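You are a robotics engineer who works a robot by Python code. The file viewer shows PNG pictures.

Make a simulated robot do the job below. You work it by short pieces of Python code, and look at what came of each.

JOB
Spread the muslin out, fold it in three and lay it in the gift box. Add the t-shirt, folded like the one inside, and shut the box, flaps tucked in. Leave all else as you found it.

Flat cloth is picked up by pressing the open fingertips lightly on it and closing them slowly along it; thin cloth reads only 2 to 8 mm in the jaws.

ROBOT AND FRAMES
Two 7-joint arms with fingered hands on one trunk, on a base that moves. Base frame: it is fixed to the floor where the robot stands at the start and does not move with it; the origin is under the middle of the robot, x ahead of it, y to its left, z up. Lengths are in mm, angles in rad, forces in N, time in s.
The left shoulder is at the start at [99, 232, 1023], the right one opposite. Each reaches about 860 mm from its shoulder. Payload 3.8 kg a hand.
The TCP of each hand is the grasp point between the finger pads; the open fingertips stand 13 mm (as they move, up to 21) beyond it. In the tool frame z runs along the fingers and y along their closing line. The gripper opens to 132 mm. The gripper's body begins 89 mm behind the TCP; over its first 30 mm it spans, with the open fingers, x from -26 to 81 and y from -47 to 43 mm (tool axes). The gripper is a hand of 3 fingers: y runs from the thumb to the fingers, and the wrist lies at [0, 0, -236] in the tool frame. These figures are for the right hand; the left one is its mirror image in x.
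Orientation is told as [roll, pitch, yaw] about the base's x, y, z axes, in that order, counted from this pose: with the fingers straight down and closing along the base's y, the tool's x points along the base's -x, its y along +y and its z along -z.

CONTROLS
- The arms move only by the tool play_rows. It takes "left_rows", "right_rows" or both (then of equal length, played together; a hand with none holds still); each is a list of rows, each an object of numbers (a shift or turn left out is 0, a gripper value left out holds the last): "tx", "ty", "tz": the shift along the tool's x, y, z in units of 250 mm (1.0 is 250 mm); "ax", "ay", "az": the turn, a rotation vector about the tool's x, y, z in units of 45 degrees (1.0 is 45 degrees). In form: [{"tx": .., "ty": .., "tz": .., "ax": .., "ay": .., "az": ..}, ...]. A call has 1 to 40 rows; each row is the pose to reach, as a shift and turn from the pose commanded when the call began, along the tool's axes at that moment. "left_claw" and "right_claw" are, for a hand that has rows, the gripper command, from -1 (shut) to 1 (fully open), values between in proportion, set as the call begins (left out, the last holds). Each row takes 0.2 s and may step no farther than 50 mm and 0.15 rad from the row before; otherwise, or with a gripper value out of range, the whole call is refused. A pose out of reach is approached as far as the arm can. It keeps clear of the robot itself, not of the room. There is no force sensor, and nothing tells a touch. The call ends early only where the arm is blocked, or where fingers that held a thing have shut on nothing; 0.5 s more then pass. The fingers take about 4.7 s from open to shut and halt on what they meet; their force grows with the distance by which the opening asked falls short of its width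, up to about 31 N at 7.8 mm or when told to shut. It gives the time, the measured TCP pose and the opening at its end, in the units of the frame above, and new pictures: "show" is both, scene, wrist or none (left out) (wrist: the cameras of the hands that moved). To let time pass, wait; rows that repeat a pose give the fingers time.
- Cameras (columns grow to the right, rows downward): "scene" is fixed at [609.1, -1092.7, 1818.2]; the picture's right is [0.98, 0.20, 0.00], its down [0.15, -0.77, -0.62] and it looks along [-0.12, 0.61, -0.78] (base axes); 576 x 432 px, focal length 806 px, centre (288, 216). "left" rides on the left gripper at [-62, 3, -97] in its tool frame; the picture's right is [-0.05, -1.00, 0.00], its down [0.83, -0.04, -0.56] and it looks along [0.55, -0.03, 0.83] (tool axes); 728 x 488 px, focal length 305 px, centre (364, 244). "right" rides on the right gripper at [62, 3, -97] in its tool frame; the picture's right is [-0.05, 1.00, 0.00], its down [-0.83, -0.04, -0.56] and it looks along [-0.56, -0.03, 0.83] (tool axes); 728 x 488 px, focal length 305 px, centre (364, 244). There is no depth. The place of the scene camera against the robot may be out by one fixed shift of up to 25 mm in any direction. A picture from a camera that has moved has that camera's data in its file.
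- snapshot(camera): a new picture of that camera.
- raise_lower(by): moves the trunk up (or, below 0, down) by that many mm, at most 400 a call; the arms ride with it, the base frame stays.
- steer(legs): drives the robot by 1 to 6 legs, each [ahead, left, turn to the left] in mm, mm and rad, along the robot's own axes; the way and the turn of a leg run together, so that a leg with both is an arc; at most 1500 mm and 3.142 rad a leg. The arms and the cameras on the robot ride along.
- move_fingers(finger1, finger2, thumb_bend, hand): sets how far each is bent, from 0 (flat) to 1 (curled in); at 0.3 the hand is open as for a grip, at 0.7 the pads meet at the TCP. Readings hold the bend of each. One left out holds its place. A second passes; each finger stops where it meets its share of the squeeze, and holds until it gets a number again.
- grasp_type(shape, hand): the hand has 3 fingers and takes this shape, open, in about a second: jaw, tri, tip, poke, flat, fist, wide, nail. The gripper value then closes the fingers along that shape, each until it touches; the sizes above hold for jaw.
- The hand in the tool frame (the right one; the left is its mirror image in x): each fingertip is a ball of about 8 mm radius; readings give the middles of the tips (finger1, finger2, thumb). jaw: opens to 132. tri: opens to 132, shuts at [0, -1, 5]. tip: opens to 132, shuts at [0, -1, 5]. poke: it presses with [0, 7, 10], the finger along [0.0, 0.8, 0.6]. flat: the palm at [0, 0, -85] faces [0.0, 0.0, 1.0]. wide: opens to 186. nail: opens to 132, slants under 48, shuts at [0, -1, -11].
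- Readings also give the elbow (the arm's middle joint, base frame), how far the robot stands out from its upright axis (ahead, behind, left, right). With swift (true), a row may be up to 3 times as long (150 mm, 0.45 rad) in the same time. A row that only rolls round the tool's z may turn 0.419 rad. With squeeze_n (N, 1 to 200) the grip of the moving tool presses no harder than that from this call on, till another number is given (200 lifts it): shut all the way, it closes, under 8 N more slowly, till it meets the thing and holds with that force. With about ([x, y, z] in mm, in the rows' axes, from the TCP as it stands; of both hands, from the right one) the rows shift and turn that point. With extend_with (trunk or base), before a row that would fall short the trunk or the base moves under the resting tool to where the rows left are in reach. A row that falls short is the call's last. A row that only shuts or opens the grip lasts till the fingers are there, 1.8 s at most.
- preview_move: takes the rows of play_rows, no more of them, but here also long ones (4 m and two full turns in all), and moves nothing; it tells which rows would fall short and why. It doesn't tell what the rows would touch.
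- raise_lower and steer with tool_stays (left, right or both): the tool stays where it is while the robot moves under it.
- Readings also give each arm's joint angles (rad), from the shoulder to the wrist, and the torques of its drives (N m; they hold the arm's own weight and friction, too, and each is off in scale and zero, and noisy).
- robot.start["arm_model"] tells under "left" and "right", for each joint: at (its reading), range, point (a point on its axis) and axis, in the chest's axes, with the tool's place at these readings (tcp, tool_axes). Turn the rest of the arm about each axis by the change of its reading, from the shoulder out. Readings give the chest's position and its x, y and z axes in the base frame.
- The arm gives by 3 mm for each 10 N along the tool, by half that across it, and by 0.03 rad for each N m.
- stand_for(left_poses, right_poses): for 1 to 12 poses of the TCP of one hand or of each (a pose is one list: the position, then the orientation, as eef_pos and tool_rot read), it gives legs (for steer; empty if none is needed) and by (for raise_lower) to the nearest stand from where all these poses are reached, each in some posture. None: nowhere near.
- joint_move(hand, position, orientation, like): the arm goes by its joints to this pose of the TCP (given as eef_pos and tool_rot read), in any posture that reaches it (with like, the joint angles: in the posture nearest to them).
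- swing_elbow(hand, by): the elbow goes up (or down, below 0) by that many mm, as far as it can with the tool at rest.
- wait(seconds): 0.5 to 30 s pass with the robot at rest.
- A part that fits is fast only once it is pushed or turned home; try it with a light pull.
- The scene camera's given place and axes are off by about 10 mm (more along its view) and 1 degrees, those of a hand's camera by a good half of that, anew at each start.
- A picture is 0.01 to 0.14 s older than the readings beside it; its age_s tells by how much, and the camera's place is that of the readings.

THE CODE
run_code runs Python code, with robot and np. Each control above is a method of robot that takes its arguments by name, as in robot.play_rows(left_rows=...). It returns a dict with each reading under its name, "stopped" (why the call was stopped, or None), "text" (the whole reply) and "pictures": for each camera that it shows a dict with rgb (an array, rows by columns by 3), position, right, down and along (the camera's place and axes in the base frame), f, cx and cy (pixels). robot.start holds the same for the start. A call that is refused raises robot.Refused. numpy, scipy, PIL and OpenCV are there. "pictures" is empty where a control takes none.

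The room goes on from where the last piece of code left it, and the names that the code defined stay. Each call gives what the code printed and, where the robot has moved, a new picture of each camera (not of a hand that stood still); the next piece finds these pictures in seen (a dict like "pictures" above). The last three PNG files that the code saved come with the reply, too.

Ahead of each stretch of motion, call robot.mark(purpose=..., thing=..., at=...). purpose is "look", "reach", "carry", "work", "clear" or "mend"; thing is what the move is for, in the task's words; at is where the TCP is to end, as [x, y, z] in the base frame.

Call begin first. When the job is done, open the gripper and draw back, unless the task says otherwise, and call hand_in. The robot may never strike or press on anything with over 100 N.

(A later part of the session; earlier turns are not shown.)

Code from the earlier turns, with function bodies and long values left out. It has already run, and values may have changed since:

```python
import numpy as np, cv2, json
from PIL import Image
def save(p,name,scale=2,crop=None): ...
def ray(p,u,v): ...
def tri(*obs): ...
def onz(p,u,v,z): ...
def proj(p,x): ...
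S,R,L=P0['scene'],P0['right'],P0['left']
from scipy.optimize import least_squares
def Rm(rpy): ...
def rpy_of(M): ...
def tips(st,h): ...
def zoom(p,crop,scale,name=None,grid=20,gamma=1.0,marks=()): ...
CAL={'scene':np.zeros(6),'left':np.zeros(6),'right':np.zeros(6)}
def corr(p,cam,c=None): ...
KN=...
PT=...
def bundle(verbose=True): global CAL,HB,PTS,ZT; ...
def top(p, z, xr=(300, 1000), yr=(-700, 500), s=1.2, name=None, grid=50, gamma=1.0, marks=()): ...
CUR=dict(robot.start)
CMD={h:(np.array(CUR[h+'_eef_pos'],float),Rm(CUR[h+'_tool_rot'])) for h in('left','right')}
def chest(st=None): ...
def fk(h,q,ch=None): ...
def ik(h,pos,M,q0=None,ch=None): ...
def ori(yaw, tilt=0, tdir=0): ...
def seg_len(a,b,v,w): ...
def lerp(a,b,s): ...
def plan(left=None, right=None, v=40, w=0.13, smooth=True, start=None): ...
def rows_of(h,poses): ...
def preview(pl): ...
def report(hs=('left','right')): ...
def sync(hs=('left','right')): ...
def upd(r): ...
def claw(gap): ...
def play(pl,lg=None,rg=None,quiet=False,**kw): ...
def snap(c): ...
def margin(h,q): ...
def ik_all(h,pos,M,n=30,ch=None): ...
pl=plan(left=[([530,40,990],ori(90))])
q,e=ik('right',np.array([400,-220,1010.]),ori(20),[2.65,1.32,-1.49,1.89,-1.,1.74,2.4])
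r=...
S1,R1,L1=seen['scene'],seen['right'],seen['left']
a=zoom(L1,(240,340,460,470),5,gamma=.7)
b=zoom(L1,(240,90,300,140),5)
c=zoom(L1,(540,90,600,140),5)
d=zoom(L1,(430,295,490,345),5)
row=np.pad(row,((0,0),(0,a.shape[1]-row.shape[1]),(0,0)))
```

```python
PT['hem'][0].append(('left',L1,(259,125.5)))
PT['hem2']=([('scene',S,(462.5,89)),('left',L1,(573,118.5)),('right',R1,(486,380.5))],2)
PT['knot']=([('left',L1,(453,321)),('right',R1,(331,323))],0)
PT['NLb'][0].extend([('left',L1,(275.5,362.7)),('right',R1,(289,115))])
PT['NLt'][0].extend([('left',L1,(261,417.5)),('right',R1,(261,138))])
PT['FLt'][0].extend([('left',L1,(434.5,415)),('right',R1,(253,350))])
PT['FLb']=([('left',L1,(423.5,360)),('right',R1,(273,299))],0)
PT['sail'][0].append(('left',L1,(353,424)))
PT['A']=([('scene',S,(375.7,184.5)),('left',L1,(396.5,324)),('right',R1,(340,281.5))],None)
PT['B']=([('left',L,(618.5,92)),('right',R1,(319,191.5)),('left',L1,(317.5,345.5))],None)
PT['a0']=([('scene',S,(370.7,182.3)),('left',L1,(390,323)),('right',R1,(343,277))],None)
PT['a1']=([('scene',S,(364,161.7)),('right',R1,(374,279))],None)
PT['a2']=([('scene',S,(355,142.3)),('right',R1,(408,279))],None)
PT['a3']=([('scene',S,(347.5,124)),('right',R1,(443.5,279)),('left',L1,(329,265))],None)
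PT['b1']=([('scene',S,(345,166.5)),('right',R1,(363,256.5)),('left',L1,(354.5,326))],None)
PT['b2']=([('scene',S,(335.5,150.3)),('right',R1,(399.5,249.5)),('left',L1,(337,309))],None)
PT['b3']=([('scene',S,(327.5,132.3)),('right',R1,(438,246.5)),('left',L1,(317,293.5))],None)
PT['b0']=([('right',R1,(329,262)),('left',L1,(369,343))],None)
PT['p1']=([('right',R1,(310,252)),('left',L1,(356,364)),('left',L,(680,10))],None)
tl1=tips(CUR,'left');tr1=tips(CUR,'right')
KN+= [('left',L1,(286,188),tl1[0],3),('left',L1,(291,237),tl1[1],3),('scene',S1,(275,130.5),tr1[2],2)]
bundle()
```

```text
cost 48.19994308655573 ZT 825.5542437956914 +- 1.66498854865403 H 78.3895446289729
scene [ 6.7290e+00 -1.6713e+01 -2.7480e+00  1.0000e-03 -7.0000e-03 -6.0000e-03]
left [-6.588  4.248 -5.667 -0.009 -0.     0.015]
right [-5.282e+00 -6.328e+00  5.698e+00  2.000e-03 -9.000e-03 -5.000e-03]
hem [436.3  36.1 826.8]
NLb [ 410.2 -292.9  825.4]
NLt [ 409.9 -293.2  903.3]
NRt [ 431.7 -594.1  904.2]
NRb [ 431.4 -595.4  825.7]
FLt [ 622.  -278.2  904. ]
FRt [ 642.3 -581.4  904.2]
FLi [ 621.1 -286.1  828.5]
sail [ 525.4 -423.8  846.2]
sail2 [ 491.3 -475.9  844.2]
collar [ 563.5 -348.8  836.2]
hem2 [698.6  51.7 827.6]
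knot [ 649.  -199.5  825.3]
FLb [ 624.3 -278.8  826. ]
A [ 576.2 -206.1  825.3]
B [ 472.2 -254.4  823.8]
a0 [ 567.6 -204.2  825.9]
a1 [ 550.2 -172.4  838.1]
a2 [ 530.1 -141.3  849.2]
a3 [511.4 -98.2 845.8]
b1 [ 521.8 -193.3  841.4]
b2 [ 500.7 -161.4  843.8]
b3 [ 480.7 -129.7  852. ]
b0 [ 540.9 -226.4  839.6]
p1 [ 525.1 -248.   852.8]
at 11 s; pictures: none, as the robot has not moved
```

```python
for n in PT:
    print(n,[(c,(proj(corr(p,c),PTS[n])-uv).round(1).tolist()) for c,p,uv in PT[n][0]])
for c,p,uv,X,s in KN: print(c,(proj(corr(p,c),X)-uv).round(1))
def bundle2(dist=True):
    names=list(PT);pics=[]
    for n in names:
        for c,p,uv in PT[n][0]:
            if c!='scene' and not any(p is x for x in pics): pics.append(p)
    idx=lambda p:[i for i,x in enumerate(pics) if x is p][0]
    n0=26+3*len(pics)
    x0=np.concatenate([CAL['scene'],CAL['left'],CAL['right'],[ZT,HB],np.zeros(6+3*len(pics))]+[PTS[n] for n in names])
    ci={'scene':0,'left':1,'right':2}
    def pr(p,c,x,X):
        uv=proj(corr(p,c,x[6*ci[c]:6*ci[c]+6]),X);d=(uv-[p['cx'],p['cy']])/p['f']
        return np.array([p['cx'],p['cy']])+p['f']*d*(1+x[20+ci[c]]*(d@d)+x[23+ci[c]])
    def f(x):
        zt,H=x[18:20];r=list(x[:3]/18)+list(x[3:6]/.015)
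        for k in(6,12): r+=list(x[k:k+3]/6)+list(x[k+3:k+6]/.01)
        r+=list(x[20:23]/(.1 if dist else 1e-5))+list(x[23:26]/(.02 if dist else 1e-5))+list(x[26:n0]/2.5)
        for c,p,uv,X,s in KN: r+=list((pr(p,c,x,X)-uv)/s)
        for i,n in enumerate(names):
            X=x[n0+3*i:n0+3*i+3]
            for c,p,uv in PT[n][0]:
                o=0 if c=='scene' else x[26+3*idx(p):29+3*idx(p)]
                r+=list((pr(p,c,x,X-o)-uv)/1.)
            h=PT[n][1]
            if h is not None: r.append((X[2]-zt-(H if h=='H' else h))/1.0)
        return np.array(r)
    s=least_squares(f,x0,loss='soft_l1',f_scale=1.5,x_scale='jac',max_nfev=40);x=s.x
    np.set_printoptions(suppress=True,linewidth=160)
    print(s.cost,x[:18].round(3).reshape(3,6),x[18:20],x[20:26].round(3),x[26:n0].round(1).reshape(-1,3))
    return x,{n:x[n0+3*i:n0+3*i+3] for i,n in enumerate(names)}
xa,pa=bundle2(True);xb,pb=bundle2(False)
for n in('A','B','hem','NLb'): print(n,pa[n].round(1),pb[n].round(1))
```

```text
hem [('scene', [0.3, -0.6]), ('left', [-0.1, -0.8]), ('left', [-0.9, 0.4])]
NLb [('left', [0.1, 0.5]), ('right', [0.3, -0.4]), ('left', [0.5, 0.0]), ('right', [-0.2, 0.4])]
NLt [('scene', [-1.8, -0.3]), ('left', [-0.2, 1.6]), ('right', [-1.1, 0.0]), ('left', [0.2, 1.1]), ('right', [0.4, 2.0])]
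NRt [('scene', [0.1, 0.6]), ('right', [0.3, -0.4])]
NRb [('scene', [0.6, 0.1]), ('right', [-0.1, -0.7])]
FLt [('scene', [0.3, -0.5]), ('right', [-1.0, 0.1]), ('left', [-0.5, -0.3]), ('right', [0.4, 0.2])]
FRt [('scene', [0.6, -0.3]), ('right', [-0.4, -1.2])]
FLi [('scene', [-0.2, -0.2]), ('right', [-0.1, 0.3])]
sail [('scene', [-0.6, -0.9]), ('right', [-0.8, 0.0]), ('left', [0.8, -0.5])]
sail2 [('scene', [0.5, -0.5]), ('right', [-0.5, -0.4])]
collar [('scene', [0.0, -0.1]), ('right', [-0.1, -0.0])]
hem2 [('scene', [-0.2, -0.2]), ('left', [-0.1, -0.3]), ('right', [-0.8, 0.2])]
knot [('left', [-0.3, 0.5]), ('right', [0.3, 0.6])]
FLb [('left', [1.2, -0.7]), ('right', [-0.2, -1.6])]
A [('scene', [-0.1, 0.3]), ('left', [-0.3, -0.1]), ('right', [0.1, 0.4])]
B [('left', [-0.4, 0.5]), ('right', [-0.6, 0.6]), ('left', [0.4, -0.0])]
a0 [('scene', [-0.0, 0.6]), ('left', [-0.2, 0.2]), ('right', [0.4, 0.3])]
a1 [('scene', [-0.5, 0.6]), ('right', [0.2, 0.4])]
a2 [('scene', [-0.1, 0.2]), ('right', [0.1, 0.1])]
a3 [('scene', [0.3, 0.4]), ('right', [8.7, -5.6]), ('left', [17.0, 2.6])]
b1 [('scene', [-0.3, 1.1]), ('right', [0.5, 0.5]), ('left', [-0.1, 0.2])]
b2 [('scene', [-0.1, 0.5]), ('right', [0.1, 0.4]), ('left', [-0.3, -0.1])]
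b3 [('scene', [-0.4, -0.1]), ('right', [-0.0, 0.0]), ('left', [0.2, -0.0])]
b0 [('right', [-0.3, 0.4]), ('left', [-0.4, -0.4])]
p1 [('right', [-0.4, 1.1]), ('left', [-0.1, -2.4]), ('left', [0.4, 0.6])]
left [ 0.6 -2. ]
left [-0.9  2.8]
left [ 1.6 -5.4]
right [-0.1 -5. ]
right [ 2.  -0.9]
right [-2.   0.4]
scene [ 0.2 -0.6]
scene [ 2.7 -1.2]
scene [2.2 0.2]
scene [-0.8  1. ]
scene [-0.4  1. ]
left [-2.4 -3.3]
left [-1.5  0.9]
scene [-1.3 -0.9]
63.518582615072305 [[  7.014 -15.05   -4.836   0.002  -0.007  -0.006]
 [ -5.911   4.758  -7.388  -0.     -0.004   0.008]
 [ -6.602  -6.459   4.009   0.005  -0.     -0.003]] [823.85223357  77.52094044] [ 0.033  0.006  0.024 -0.002  0.005 -0.   ] [[-2.   0.   0.3]
 [ 0.7  0.1  1.2]
 [ 0.2 -1.2 -0.3]
 [ 2.6  1.8 -0.7]]
64.52074582849859 [[  8.245 -15.305  -7.868   0.002  -0.008  -0.006]
 [ -6.023   4.888  -6.187   0.001  -0.004   0.008]
 [ -6.359  -6.117   5.157   0.007  -0.003  -0.003]] [823.66713451  78.10989075] [ 0.  0.  0. -0.  0.  0.] [[-2.8  0.1 -0.4]
 [ 0.9 -0.1  1.1]
 [ 0.7 -1.1 -0.3]
 [ 2.7  2.1 -0.2]]
A [ 577.  -203.5  823.8] [ 577.2 -203.8  823.5]
B [ 472.9 -252.   823.2] [ 473.  -252.2  823.2]
hem [435.5  37.5 825.4] [435.4  37.6 825.2]
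NLb [ 411.3 -290.7  823.6] [ 411.2 -291.3  823.4]
at 11 s; pictures: none, as the robot has not moved
```

```python
del PT['a3'];bundle(False);print(ZT,CAL,PTS['A'],PTS['B'])
cp,cR=chest()
def chk(h,pos,M,dx=0,dy=0,q0=None):
    q0=q0 if q0 is not None else ([2.3,1.0,-1.6,1.4,-1.2,1.4,0.5] if h=='left' else [2.3,1.2,-1.6,1.5,-1.3,1.4,0.5])
    ch=(cp+[dx,dy,0],cR);q,e=ik(h,np.array(pos,float),M,q0,ch);pts=fk(h,q,ch)[2]
    print(h,pos,(dx,dy),'err %.1f'%e,q.round(2),'elb',pts[3].round(),'wr',pts[5].round());return q
for d in((0,0),(40,-40),(60,-80)):
    chk('left',[553,-195,835],ori(60),*d)
    chk('left',[715,15,840],ori(110,30,-15),*d)
    chk('right',[715,-215,840],ori(225,40,-35),*d)
    chk('left',[340,15,835],ori(90),*d)
    chk('right',[345,-215,835],ori(90),*d)
    chk('left',[330,15,1150],ori(90,30,0),*d)
```

```text
825.4274162619859 {'scene': array([  7.78550032, -16.07134186,  -4.20411999,   0.00126208,  -0.00766258,  -0.00499534]), 'left': array([-6.71094155,  4.15969462, -5.79880008, -0.00936944, -0.00011591,  0.01517835]), 'right': array([-5.16292058, -6.30577264,  5.71809073,  0.00116251, -0.01017308, -0.00447061])} [ 576.3913313  -206.39738812  825.16539751] [ 472.31087896 -254.63678394  823.73229179]
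left [553, -195, 835] (0, 0) err 1.2 [ 2.41 -0.15 -1.59  0.21 -1.19  1.61  0.33] elb [ 337.   13. 1047.] wr [ 552. -194. 1071.]
left [715, 15, 840] (0, 0) err 0.0 [ 2.29  0.73 -1.64  1.27 -1.67  1.04  1.48] elb [ 415.  277. 1083.] wr [ 601.   46. 1045.]
right [715, -215, 840] (0, 0) err 0.0 [ 2.43  0.91 -1.98  1.46 -1.87  1.23 -1.19] elb [ 392. -327. 1123.] wr [ 590. -128. 1021.]
left [340, 15, 835] (0, 0) err 0.0 [ 2.55  0.84 -1.64  2.23 -1.24  1.22  1.82] elb [ 383.  296. 1164.] wr [ 340.   15. 1071.]
right [345, -215, 835] (0, 0) err 0.2 [ 2.94  1.51 -2.29  2.49 -1.28  1.16  1.3 ] elb [ 244. -474. 1182.] wr [ 345. -215. 1071.]
left [330, 15, 1150] (0, 0) err 0.0 [ 2.95  0.86 -1.09  1.9  -1.09  1.91  1.79] elb [ 298.  290. 1274.] wr [ 212.   15. 1355.]
left [553, -195, 835] (40, -40) err 0.0 [ 2.43  0.25 -1.6   1.03 -1.19  1.46  0.73] elb [ 434.   79. 1094.] wr [ 553. -195. 1071.]
left [715, 15, 840] (40, -40) err 0.0 [ 2.25  0.91 -1.57  1.55 -1.78  1.09  1.59] elb [ 441.  296. 1083.] wr [ 601.   46. 1045.]
right [715, -215, 840] (40, -40) err 0.0 [ 2.46  0.88 -1.97  1.61 -1.87  1.31 -1.04] elb [ 432. -355. 1133.] wr [ 590. -128. 1021.]
left [340, 15, 835] (40, -40) err 0.0 [ 2.55  0.95 -1.62  2.43 -1.26  1.21  1.93] elb [ 412.  289. 1168.] wr [ 340.   15. 1071.]
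right [345, -215, 835] (40, -40) err 21.6 [ 2.95  1.3  -2.24  2.49 -1.13  1.07  1.4 ] elb [ 317. -463. 1215.] wr [ 377. -206. 1073.]
left [330, 15, 1150] (40, -40) err 0.0 [ 2.95  0.94 -0.97  2.03 -0.97  1.97  1.89] elb [ 330.  277. 1272.] wr [ 212.   15. 1355.]
left [553, -195, 835] (60, -80) err 0.0 [ 2.44  0.42 -1.6   1.32 -1.21  1.41  0.84] elb [ 465.   88. 1109.] wr [ 553. -195. 1071.]
left [715, 15, 840] (60, -80) err 0.0 [ 2.21  1.05 -1.54  1.7  -1.8   1.1   1.59] elb [ 444.  297. 1081.] wr [ 601.   46. 1045.]
right [715, -215, 840] (60, -80) err 0.0 [ 2.48  0.8  -1.95  1.63 -1.85  1.36 -0.96] elb [ 457. -369. 1137.] wr [ 590. -128. 1021.]
left [340, 15, 835] (60, -80) err 13.5 [ 2.95  0.96 -2.06  2.49 -1.08  0.91  1.71] elb [ 372.  243. 1251.] wr [ 357.    3. 1073.]
right [345, -215, 835] (60, -80) err 24.5 [ 2.95  1.1  -2.15  2.49 -1.07  0.98  1.55] elb [ 360. -446. 1239.] wr [ 379. -198. 1073.]
left [330, 15, 1150] (60, -80) err 1.9 [ 2.95  1.06 -0.9   2.11 -0.87  1.99  1.9 ] elb [ 339.  273. 1265.] wr [ 213.   17. 1354.]
at 11 s; pictures: none, as the robot has not moved
```

```python
def steer(legs,**kw):
    b0=np.array(CUR['robot x, y, heading']);old={h:(np.array(CUR[h+'_eef_pos']),Rm(CUR[h+'_tool_rot'])) for h in CMD}
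    r=upd(robot.steer(legs=legs,**kw))
    for h in CMD:
        p,M=np.array(CUR[h+'_eef_pos']),Rm(CUR[h+'_tool_rot'])
        CMD[h]=(p,M)
    print('base',CUR['robot x, y, heading'],'chest',CUR['chest position']);return r
robot.mark(purpose='reach',thing='muslin',at=[556,-197,900])
steer([[0,-70,0]])
r=upd(robot.grasp_type(shape='tip',hand='right'))
print(CUR['right_fingertips'],CUR['right_bend'],CUR['right_finger_gap'])
pl=plan(left=[([555,-170,950],ori(55)),([555,-195,895],ori(42))])
play(pl,lg=36)
print(CUR['left_fingertips'])
```

```text
base [1.9, -68.8, 0.0] chest [54.0, -69.7, 1008.6]
[[11.9, 73.9, 5.9], [-11.7, 74.2, 5.4], [-0.3, -74.9, 3.1]] [0.3, 0.3, 0.3] 131.8
left [ 554.6 -194.4  895.3] d [-0.4  0.6  0.3] rot [ 0.1  0.1 42.1] dr [0.  0.2 0.1] gap 34.7 bend [0.59, 0.59, 0.59] q [ 2.49  0.28 -1.58  0.85 -1.14  1.58  0.24] elb [390.0, 53.9, 1115.9]
[[-12.3, 26.3, 4.7], [11.9, 25.4, 5.3], [-0.1, -26.8, 4.0]]
at 16 s; pictures: scene, right, left
```

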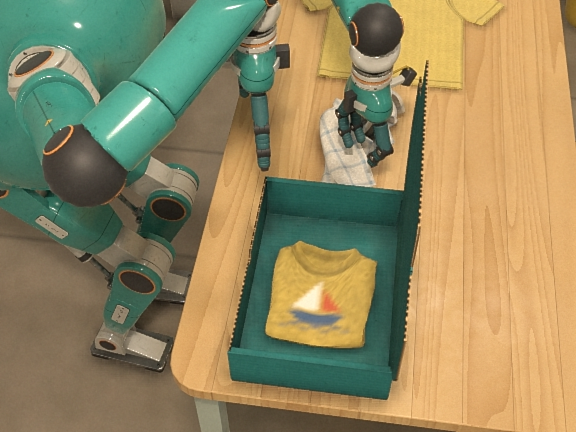

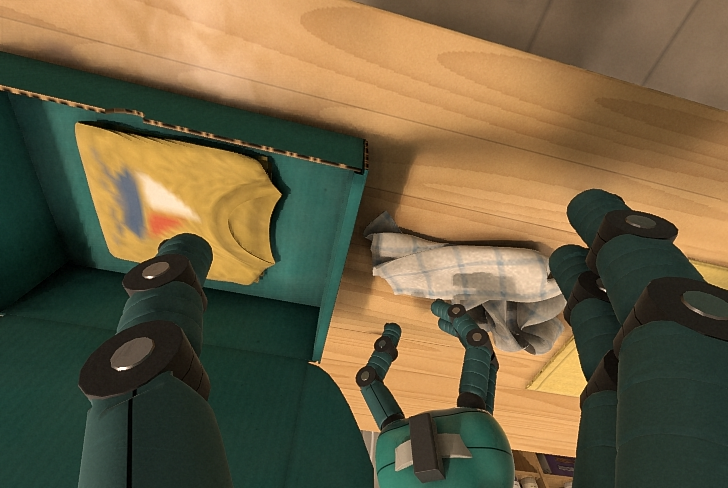

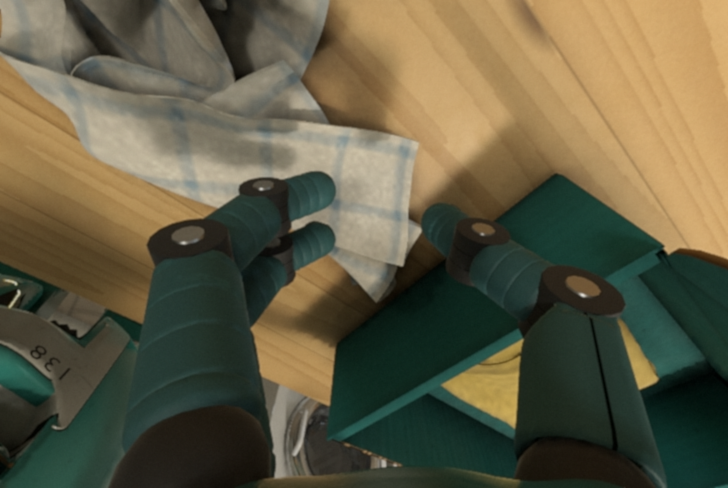

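```python
L2,R2,S2=seen['left'],seen['right'],seen['scene']
zoom(L2,(290,100,600,320),4,'a.png',gamma=.8,marks=[proj(corr(L2,'left'),PTS[n]) for n in('A','a0','a1','b0','b1','p1','FLb')]+[proj(corr(L2,'left'),t) for t in tips(CUR,'left')])
print([ (n,proj(corr(L2,'left'),PTS[n]).round(1)) for n in('A','a0','a1','b0','b1','p1','FLb','NLb','knot')])
top(corr(L2,'left'),826,(480,660),(-300,-100),5,'b.png',grid=20,marks=tips(CUR,'left'));
```

```text
[('A', array([414.9, 151.4])), ('a0', array([401.7, 160. ])), ('a1', array([339.7, 150.1])), ('b0', array([395.4, 223.3])), ('b1', array([333.5, 211.1])), ('p1', array([401.8, 270.6])), ('FLb', array([553.9, 178.7])), ('NLb', array([336.5, 348.9])), ('knot', array([524.4,  31.4]))]
at 16 s; pictures: a.png, b.png
```

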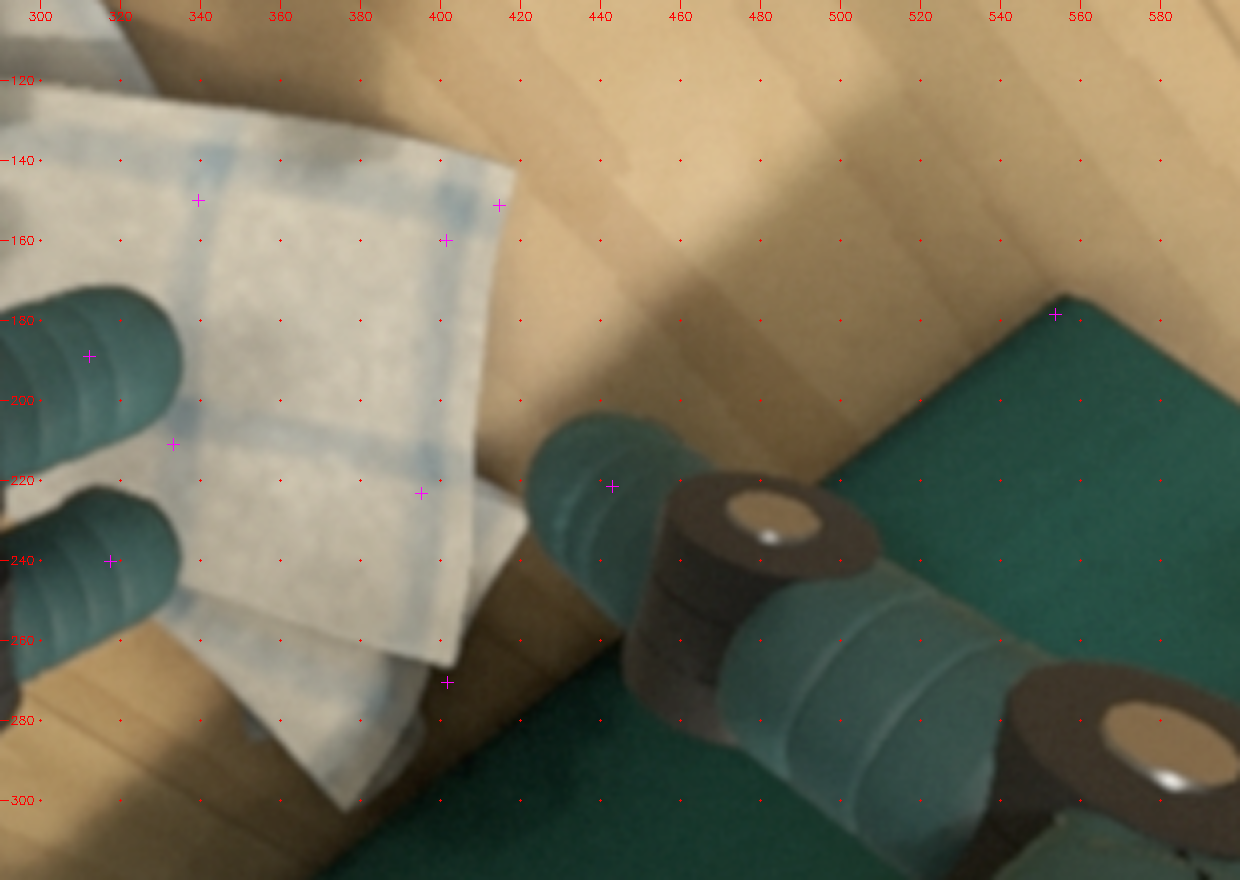

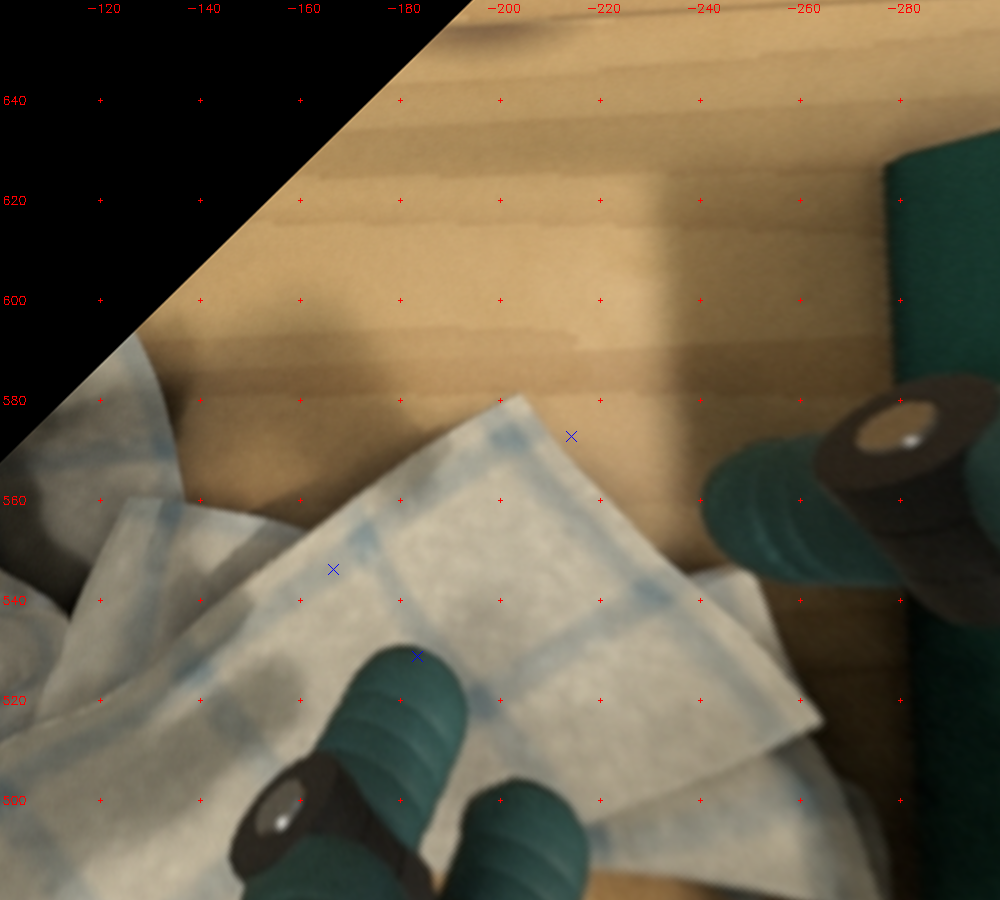

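```python
def jac(h,q):
    p0=fk(h,q)[0];return np.array([(fk(h,np.array(q)+1e-4*np.eye(7)[i])[0]-p0)/1e-4 for i in range(7)]).T/1000
def touch(h):
    print(h,'z',CUR[h+'_eef_pos'][2],'dz %.1f'%(CUR[h+'_eef_pos'][2]-CMD[h][0][2]),'tips',CUR[h+'_fingertips'],'tq',CUR[h+'_joint torques'],'Jz',jac(h,CUR[h+'_joint angles'])[2].round(2))
touch('left')
play(plan(left=[([557,-193,850],ori(42)),([557,-193,836],ori(42))],v=[25,7]))
touch('left')
```

```text
left z 895.3 dz 0.3 tips [[-12.3, 26.3, 4.7], [11.9, 25.4, 5.3], [-0.1, -26.8, 4.0]] tq [15.74, 4.73, 3.01, -2.49, -0.17, -0.2, 0.31] Jz [ 0.51  0.21  0.21 -0.12  0.    0.    0.  ]
left [ 556.5 -192.1  838.6] d [-0.5  0.9  2.6] rot [ 0.2  0.  42.3] dr [0.2 0.2 0.3] gap 35.2 bend [0.59, 0.59, 0.59] q [ 2.41  0.29 -1.62  0.92 -1.18  1.49  0.27] elb [400.0, 60.9, 1089.9]
left z 838.6 dz 2.6 tips [[-12.3, 26.3, 4.7], [11.9, 25.4, 5.3], [-0.1, -26.8, 4.0]] tq [13.25, 3.21, 2.18, -2.36, -0.21, -0.33, 0.24] Jz [ 0.51  0.19  0.23 -0.11  0.    0.    0.  ]
at 17 s; pictures: scene, left
```

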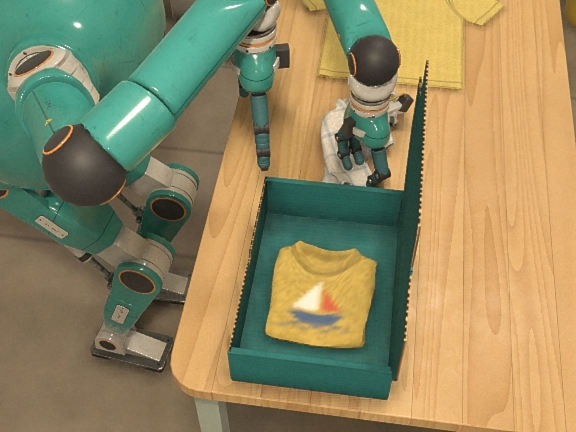

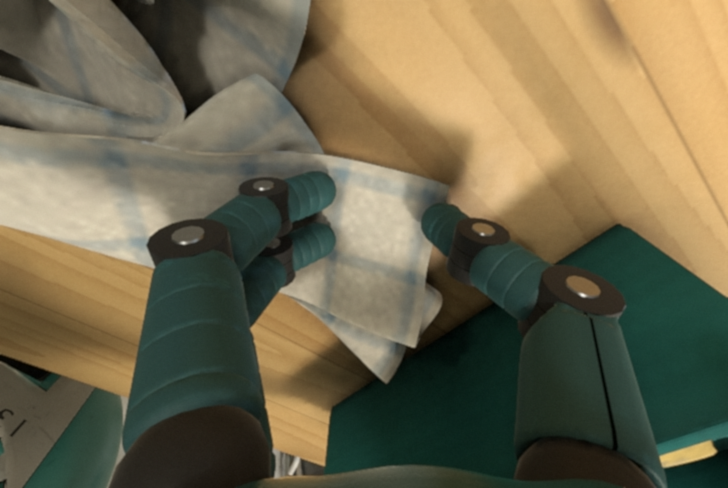

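```python
def hold(hs,n=1): return {h:[CMD[h]]*n for h in hs}
play(hold(['left'],2),lg=0);touch('left')
La=snap('left')
robot.mark(purpose='work',thing='muslin',at=[570,-170,900])
play(plan(left=[([558,-191,855],None),([565,-175,900],ori(45))],v=[12,25]));touch('left')
zoom(La,(200,80,560,340),3,'a.png',grid=0)
```

```text
left [ 557.3 -192.4  838.5] d [0.3 0.6 2.5] rot [ 0.1  0.1 42.3] dr [0.  0.2 0.3] gap 0.0 bend [0.73, 0.71, 0.7] q [ 2.41  0.29 -1.61  0.92 -1.19  1.49  0.27] elb [400.0, 60.0, 1088.9]
left z 838.5 dz 2.5 tips [[-12.5, 0.2, 4.2], [11.5, 7.4, 4.6], [-0.2, -0.6, 4.3]] tq [13.39, 3.09, 2.13, -1.66, -0.16, -0.33, 0.28] Jz [ 0.51  0.19  0.23 -0.11  0.    0.    0.  ]
left [ 565.2 -174.4  899.6] d [ 0.2  0.6 -0.4] rot [-0.1  0.1 45.2] dr [-0.2 -0.   0.2] gap 0.0 bend [0.74, 0.71, 0.7] q [ 2.51  0.34 -1.62  0.88 -1.11  1.57  0.26] elb [393.2, 70.2, 1123.0]
left z 899.6 dz -0.4 tips [[-12.3, -2.0, 3.1], [12.2, 6.0, 4.8], [-0.7, 1.3, 3.4]] tq [16.03, 3.78, 3.29, -3.25, -0.14, -0.05, 0.22] Jz [ 0.52  0.21  0.22 -0.13  0.   -0.   -0.  ]
at 21 s; pictures: scene, left, a.png
```

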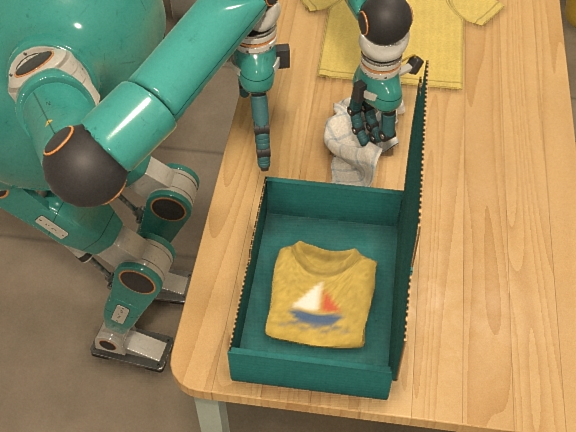

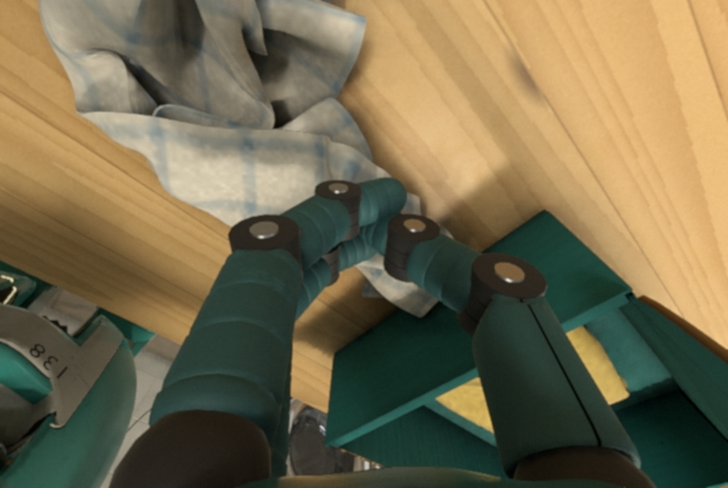

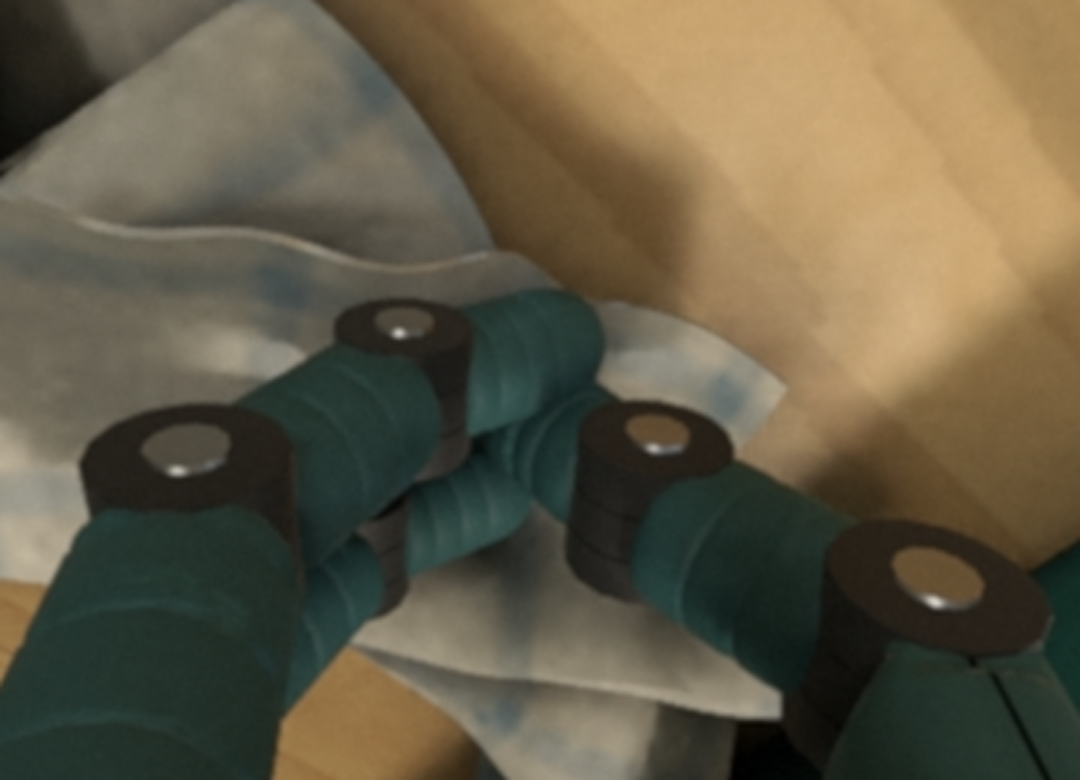

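```python
R3=snap('right');S3=seen['scene']
zoom(R3,(320,190,600,420),4,'a.png',grid=0,gamma=.8);zoom(S3,(300,70,430,200),7,'b.png',grid=0)
```

```text
at 22 s; pictures: a.png, b.png
```

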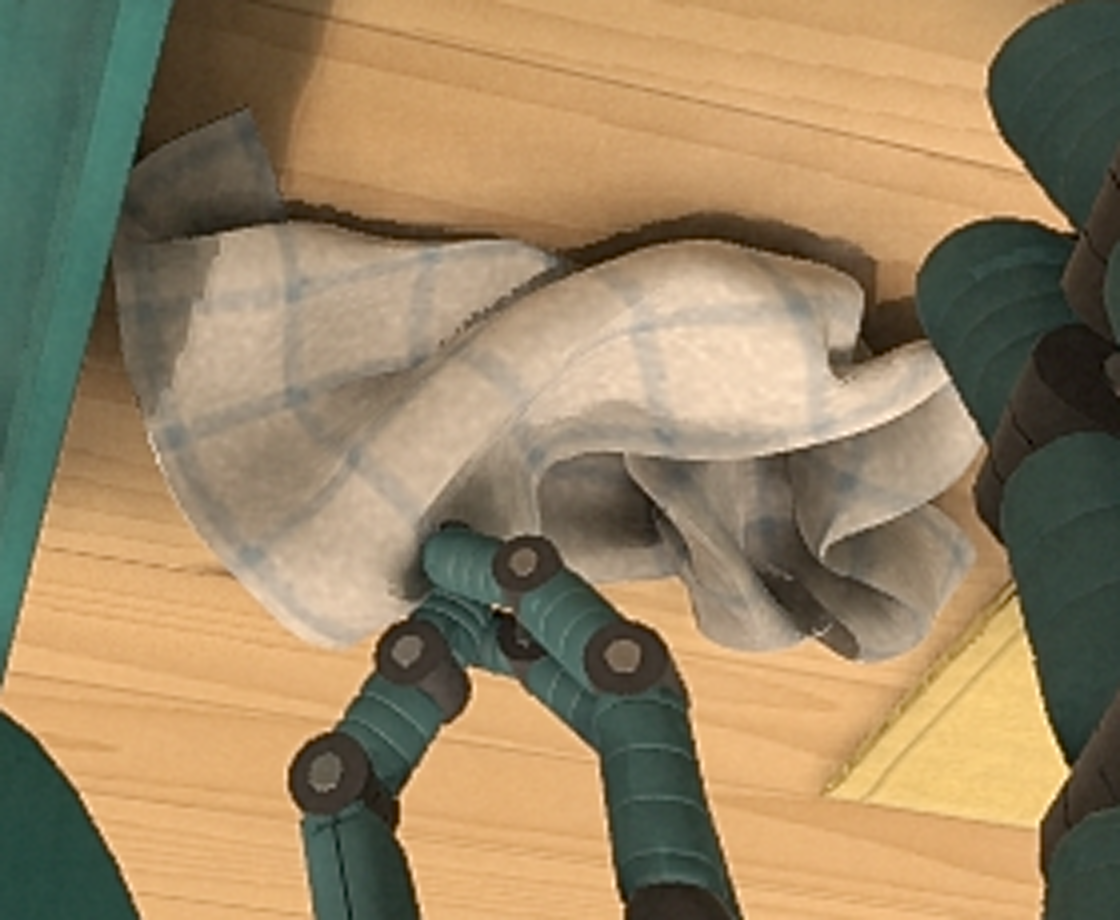

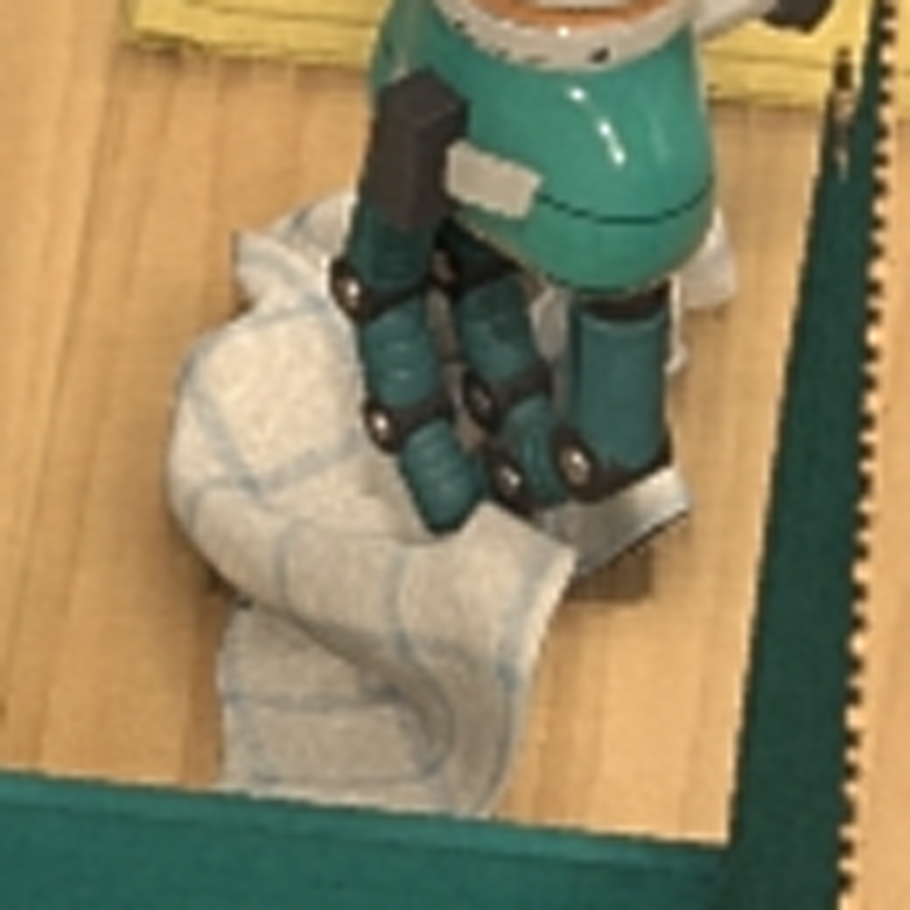

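```python
robot.mark(purpose='work',thing='muslin',at=[560,-10,985])
pl=plan(left=[([565,-10,985],ori(70))],right=[([400,-230,985],ori(50))],v=25)
play(pl,rg=36)
print(CUR['right_fingertips'],CUR['right_bend'])
```

```text
left [565.   -9.2 984.4] d [ 0.   0.8 -0.6] rot [ 0.1  0.1 70. ] dr [-0.1  0.1  0. ] gap 0.0 bend [0.74, 0.71, 0.7] q [ 2.6   0.83 -1.63  1.26 -1.06  1.66  0.62] elb [377.2, 219.0, 1178.1]
right [ 399.8 -229.5  985. ] d [-0.2  0.5  0. ] rot [-0.2  0.  50.1] dr [-0.1 -0.2  0.1] gap 31.5 bend [0.62, 0.62, 0.6] q [ 2.51  1.34 -1.31  2.07 -1.    1.73  2.04] elb [309.0, -507.0, 1157.9]
[[12.0, 21.0, 4.5], [-12.0, 21.9, 3.7], [0.2, -22.0, 2.6]] [0.62, 0.62, 0.6]
at 24 s; pictures: scene, right, left
```

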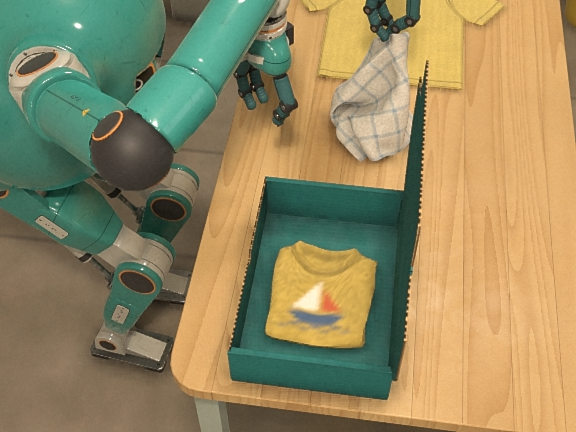

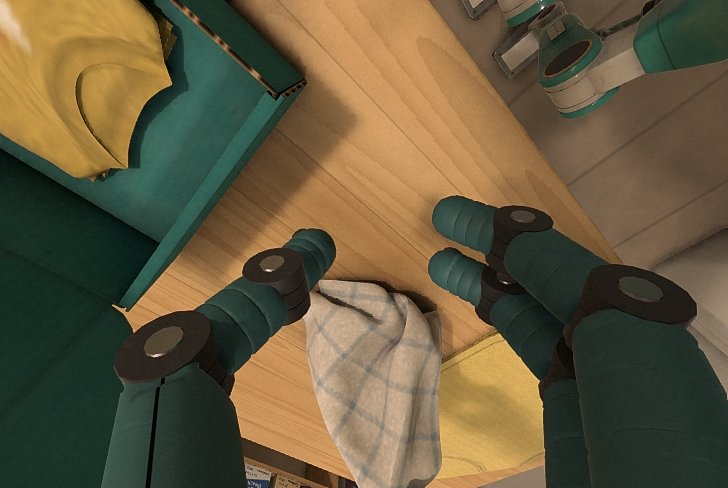

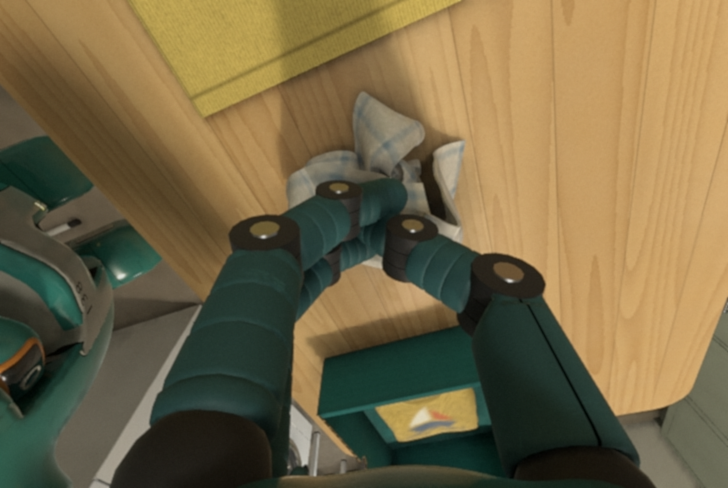

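```python
S4,R4,L4=seen['scene'],seen['right'],seen['left']
zoom(R4,(270,250,490,488),5,'a.png',gamma=.8);zoom(S4,(310,10,440,180),7,'b.png')
```

```text
at 24 s; pictures: a.png, b.png
```

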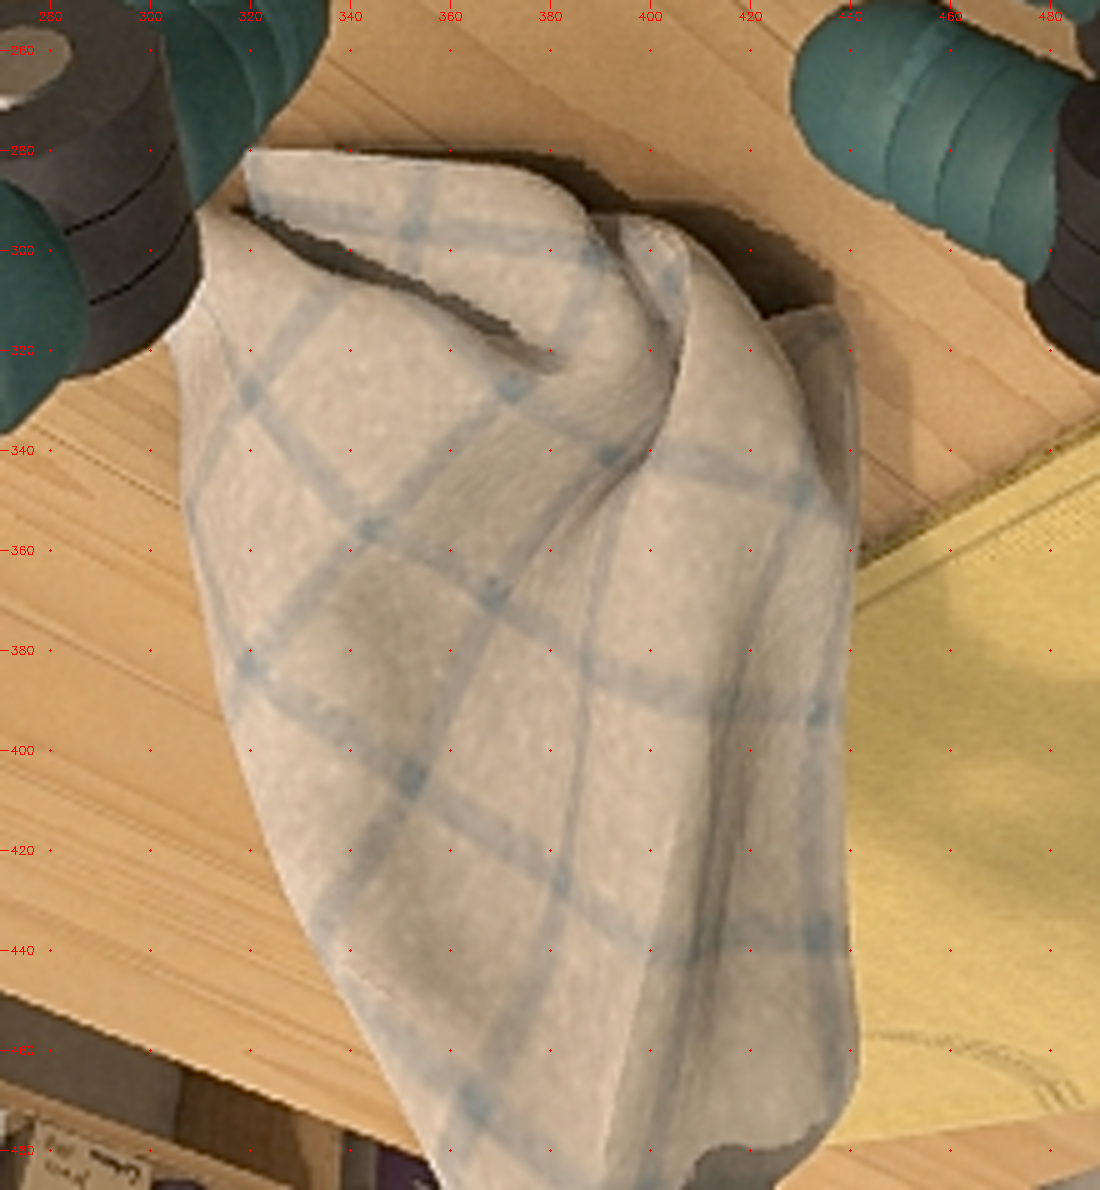

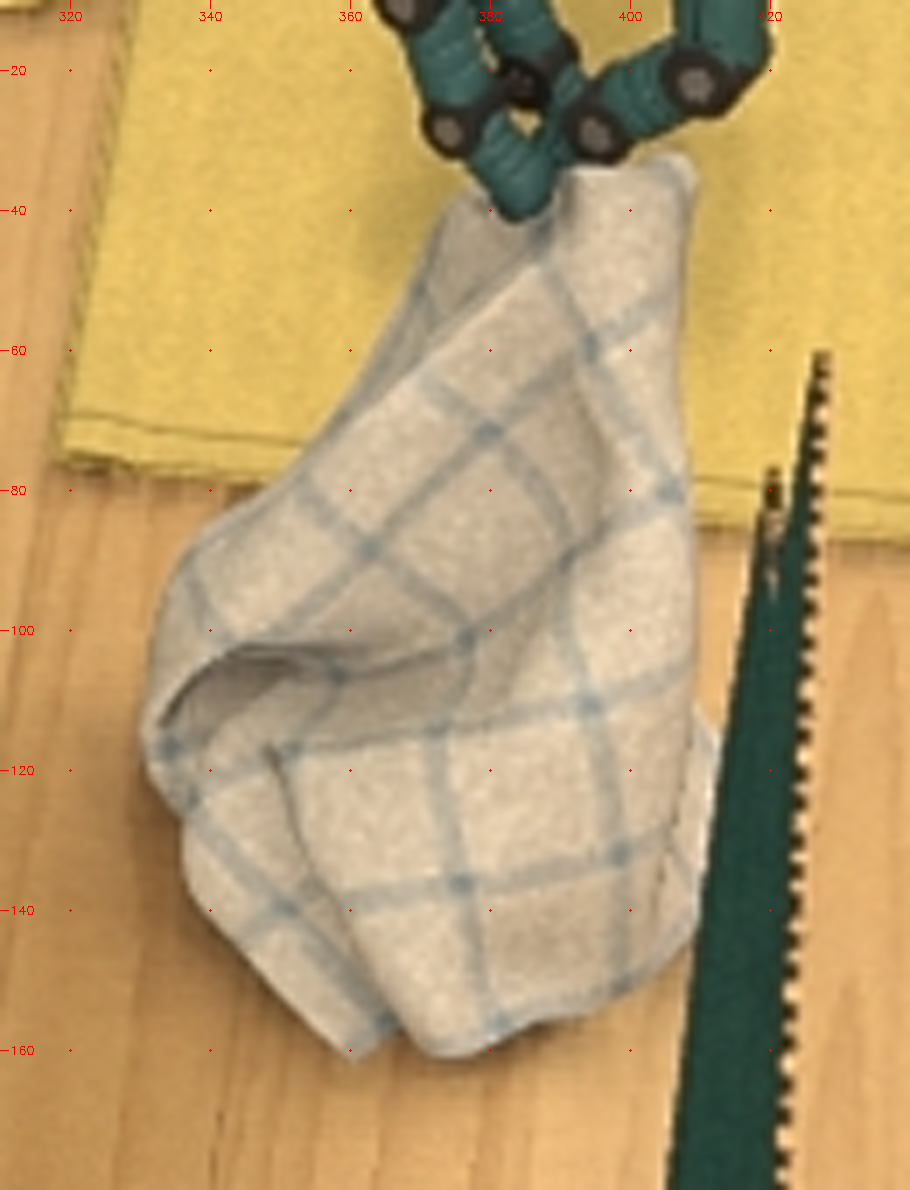

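```python
s4,r4,l4=corr(S4,'scene'),corr(R4,'right'),corr(L4,'left')
for n,a,b in(('tip',(360,162),(319,280)),('x0',(365,157),(322,293)),('x1',(351,140),(353,296)),('x2',(337,123.5),(390,301)),('c1',(376,136),(344,356)),('c1b',(376,136),(320,328)),('c2',(373,114),(344,356)),('c3',(395,110),(320,383)),('c4',(377,101),(368,369)),('c5',(391,89),(352,405)),('c6',(380,71),(382,425)),('c7',(363,88),(387,383)),('c8',(395,59),(365,471))):
    print(n,tri((s4,*a),(r4,*b)))
print(onz(l4,463,142,826),onz(l4,463,142,860),onz(s4,412,118,826),onz(s4,412,118,860))
zoom(L4,(270,70,500,290),5,'a.png',gamma=.7)
```

```text
tip (array([ 543.6, -159.9,  823.8]), [0.2, 0.2])
x0 (array([ 550.8, -148.6,  827.8]), [1.6, 1.6])
x1 (array([ 522. , -128.5,  839.9]), [0.4, 0.4])
x2 (array([ 493.2, -103.5,  848.5]), [0.7, 0.7])
c1 (array([ 563.6, -108.5,  862.4]), [16.9, 16.9])
c1b (array([ 563.4, -133. ,  862. ]), [0.9, 0.9])
c2 (array([ 552.9, -106.4,  885.7]), [0.5, 0.5])
c3 (array([ 588. , -103.8,  898.9]), [0.8, 0.8])
c4 (array([554.9, -69. , 880.6]), [0.8, 0.8])
c5 (array([575.8, -69.3, 911.6]), [1.1, 1.1])
c6 (array([553.3, -50.7, 930.9]), [1.1, 1.1])
c7 (array([529.3, -70.4, 907.2]), [0.4, 0.4])
c8 (array([575.2, -50.8, 961.7]), [0.1, 0.1])
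[636.1 -46.4 826. ] [628.5 -33.8 860. ] [617.7 -40.1 826. ] [617.6 -75.3 860. ]
at 24 s; pictures: a.png
```

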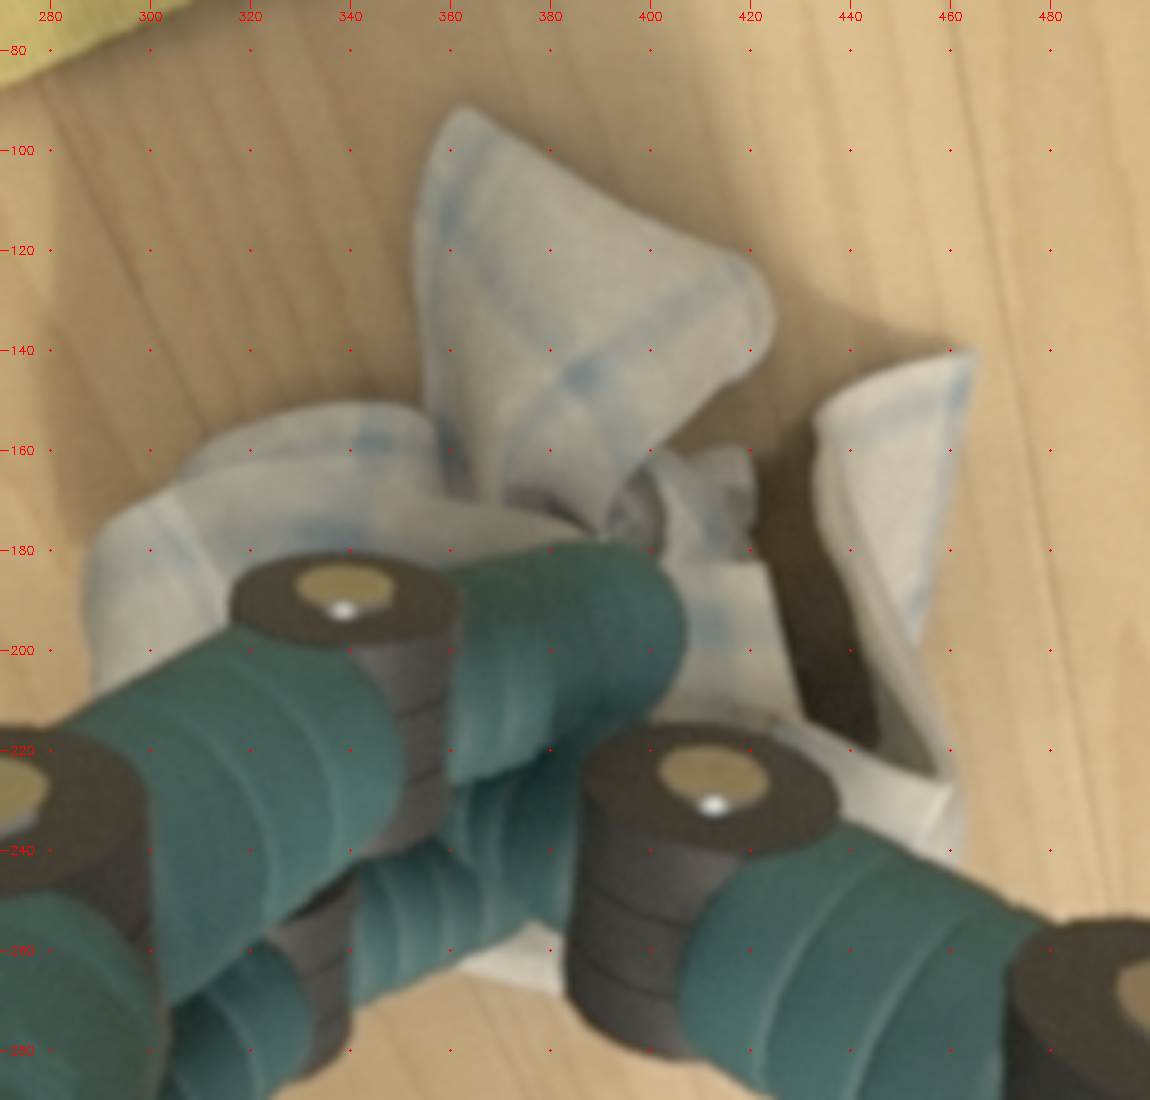

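```python
robot.mark(purpose='reach',thing='muslin',at=[565,-125,975])
pl=plan(left=[([505,90,960],ori(100)),([485,125,935],ori(110))],right=[([470,-190,1000],ori(130)),([565,-125,975],ori(195))],v=30,w=0.145)
preview(pl)
play(pl)
```

```text
{'left': 19, 'right': 19} every row is in reach
left fingertips at the last pose, as now bent (base frame): [[483.0, 138.0, 932.0], [484.0, 112.0, 930.0], [483.0, 125.0, 933.0]]
right fingertips at the last pose, as now bent (base frame): [[583.0, -146.0, 970.0], [560.0, -153.0, 970.0], [558.0, -98.0, 971.0]]
left [485.4 125.6 934.7] d [ 0.4  0.6 -0.3] rot [  0.   -0.1 110.2] dr [0.1 0.  0.2] gap 0.0 bend [0.75, 0.71, 0.7] q [ 2.65  1.33 -1.78  1.87 -1.09  1.52  1.36] elb [304.0, 363.1, 1173.0]
right [ 565.5 -124.2  975.4] d [0.5 0.8 0.4] rot [   0.     0.  -164.7] dr [0.  0.  0.3] gap 35.9 bend [0.59, 0.59, 0.59] q [ 2.43  0.81 -1.35  1.28 -1.25  1.79 -0.79] elb [396.1, -359.0, 1138.1]
at 29 s; pictures: scene, right, left
```

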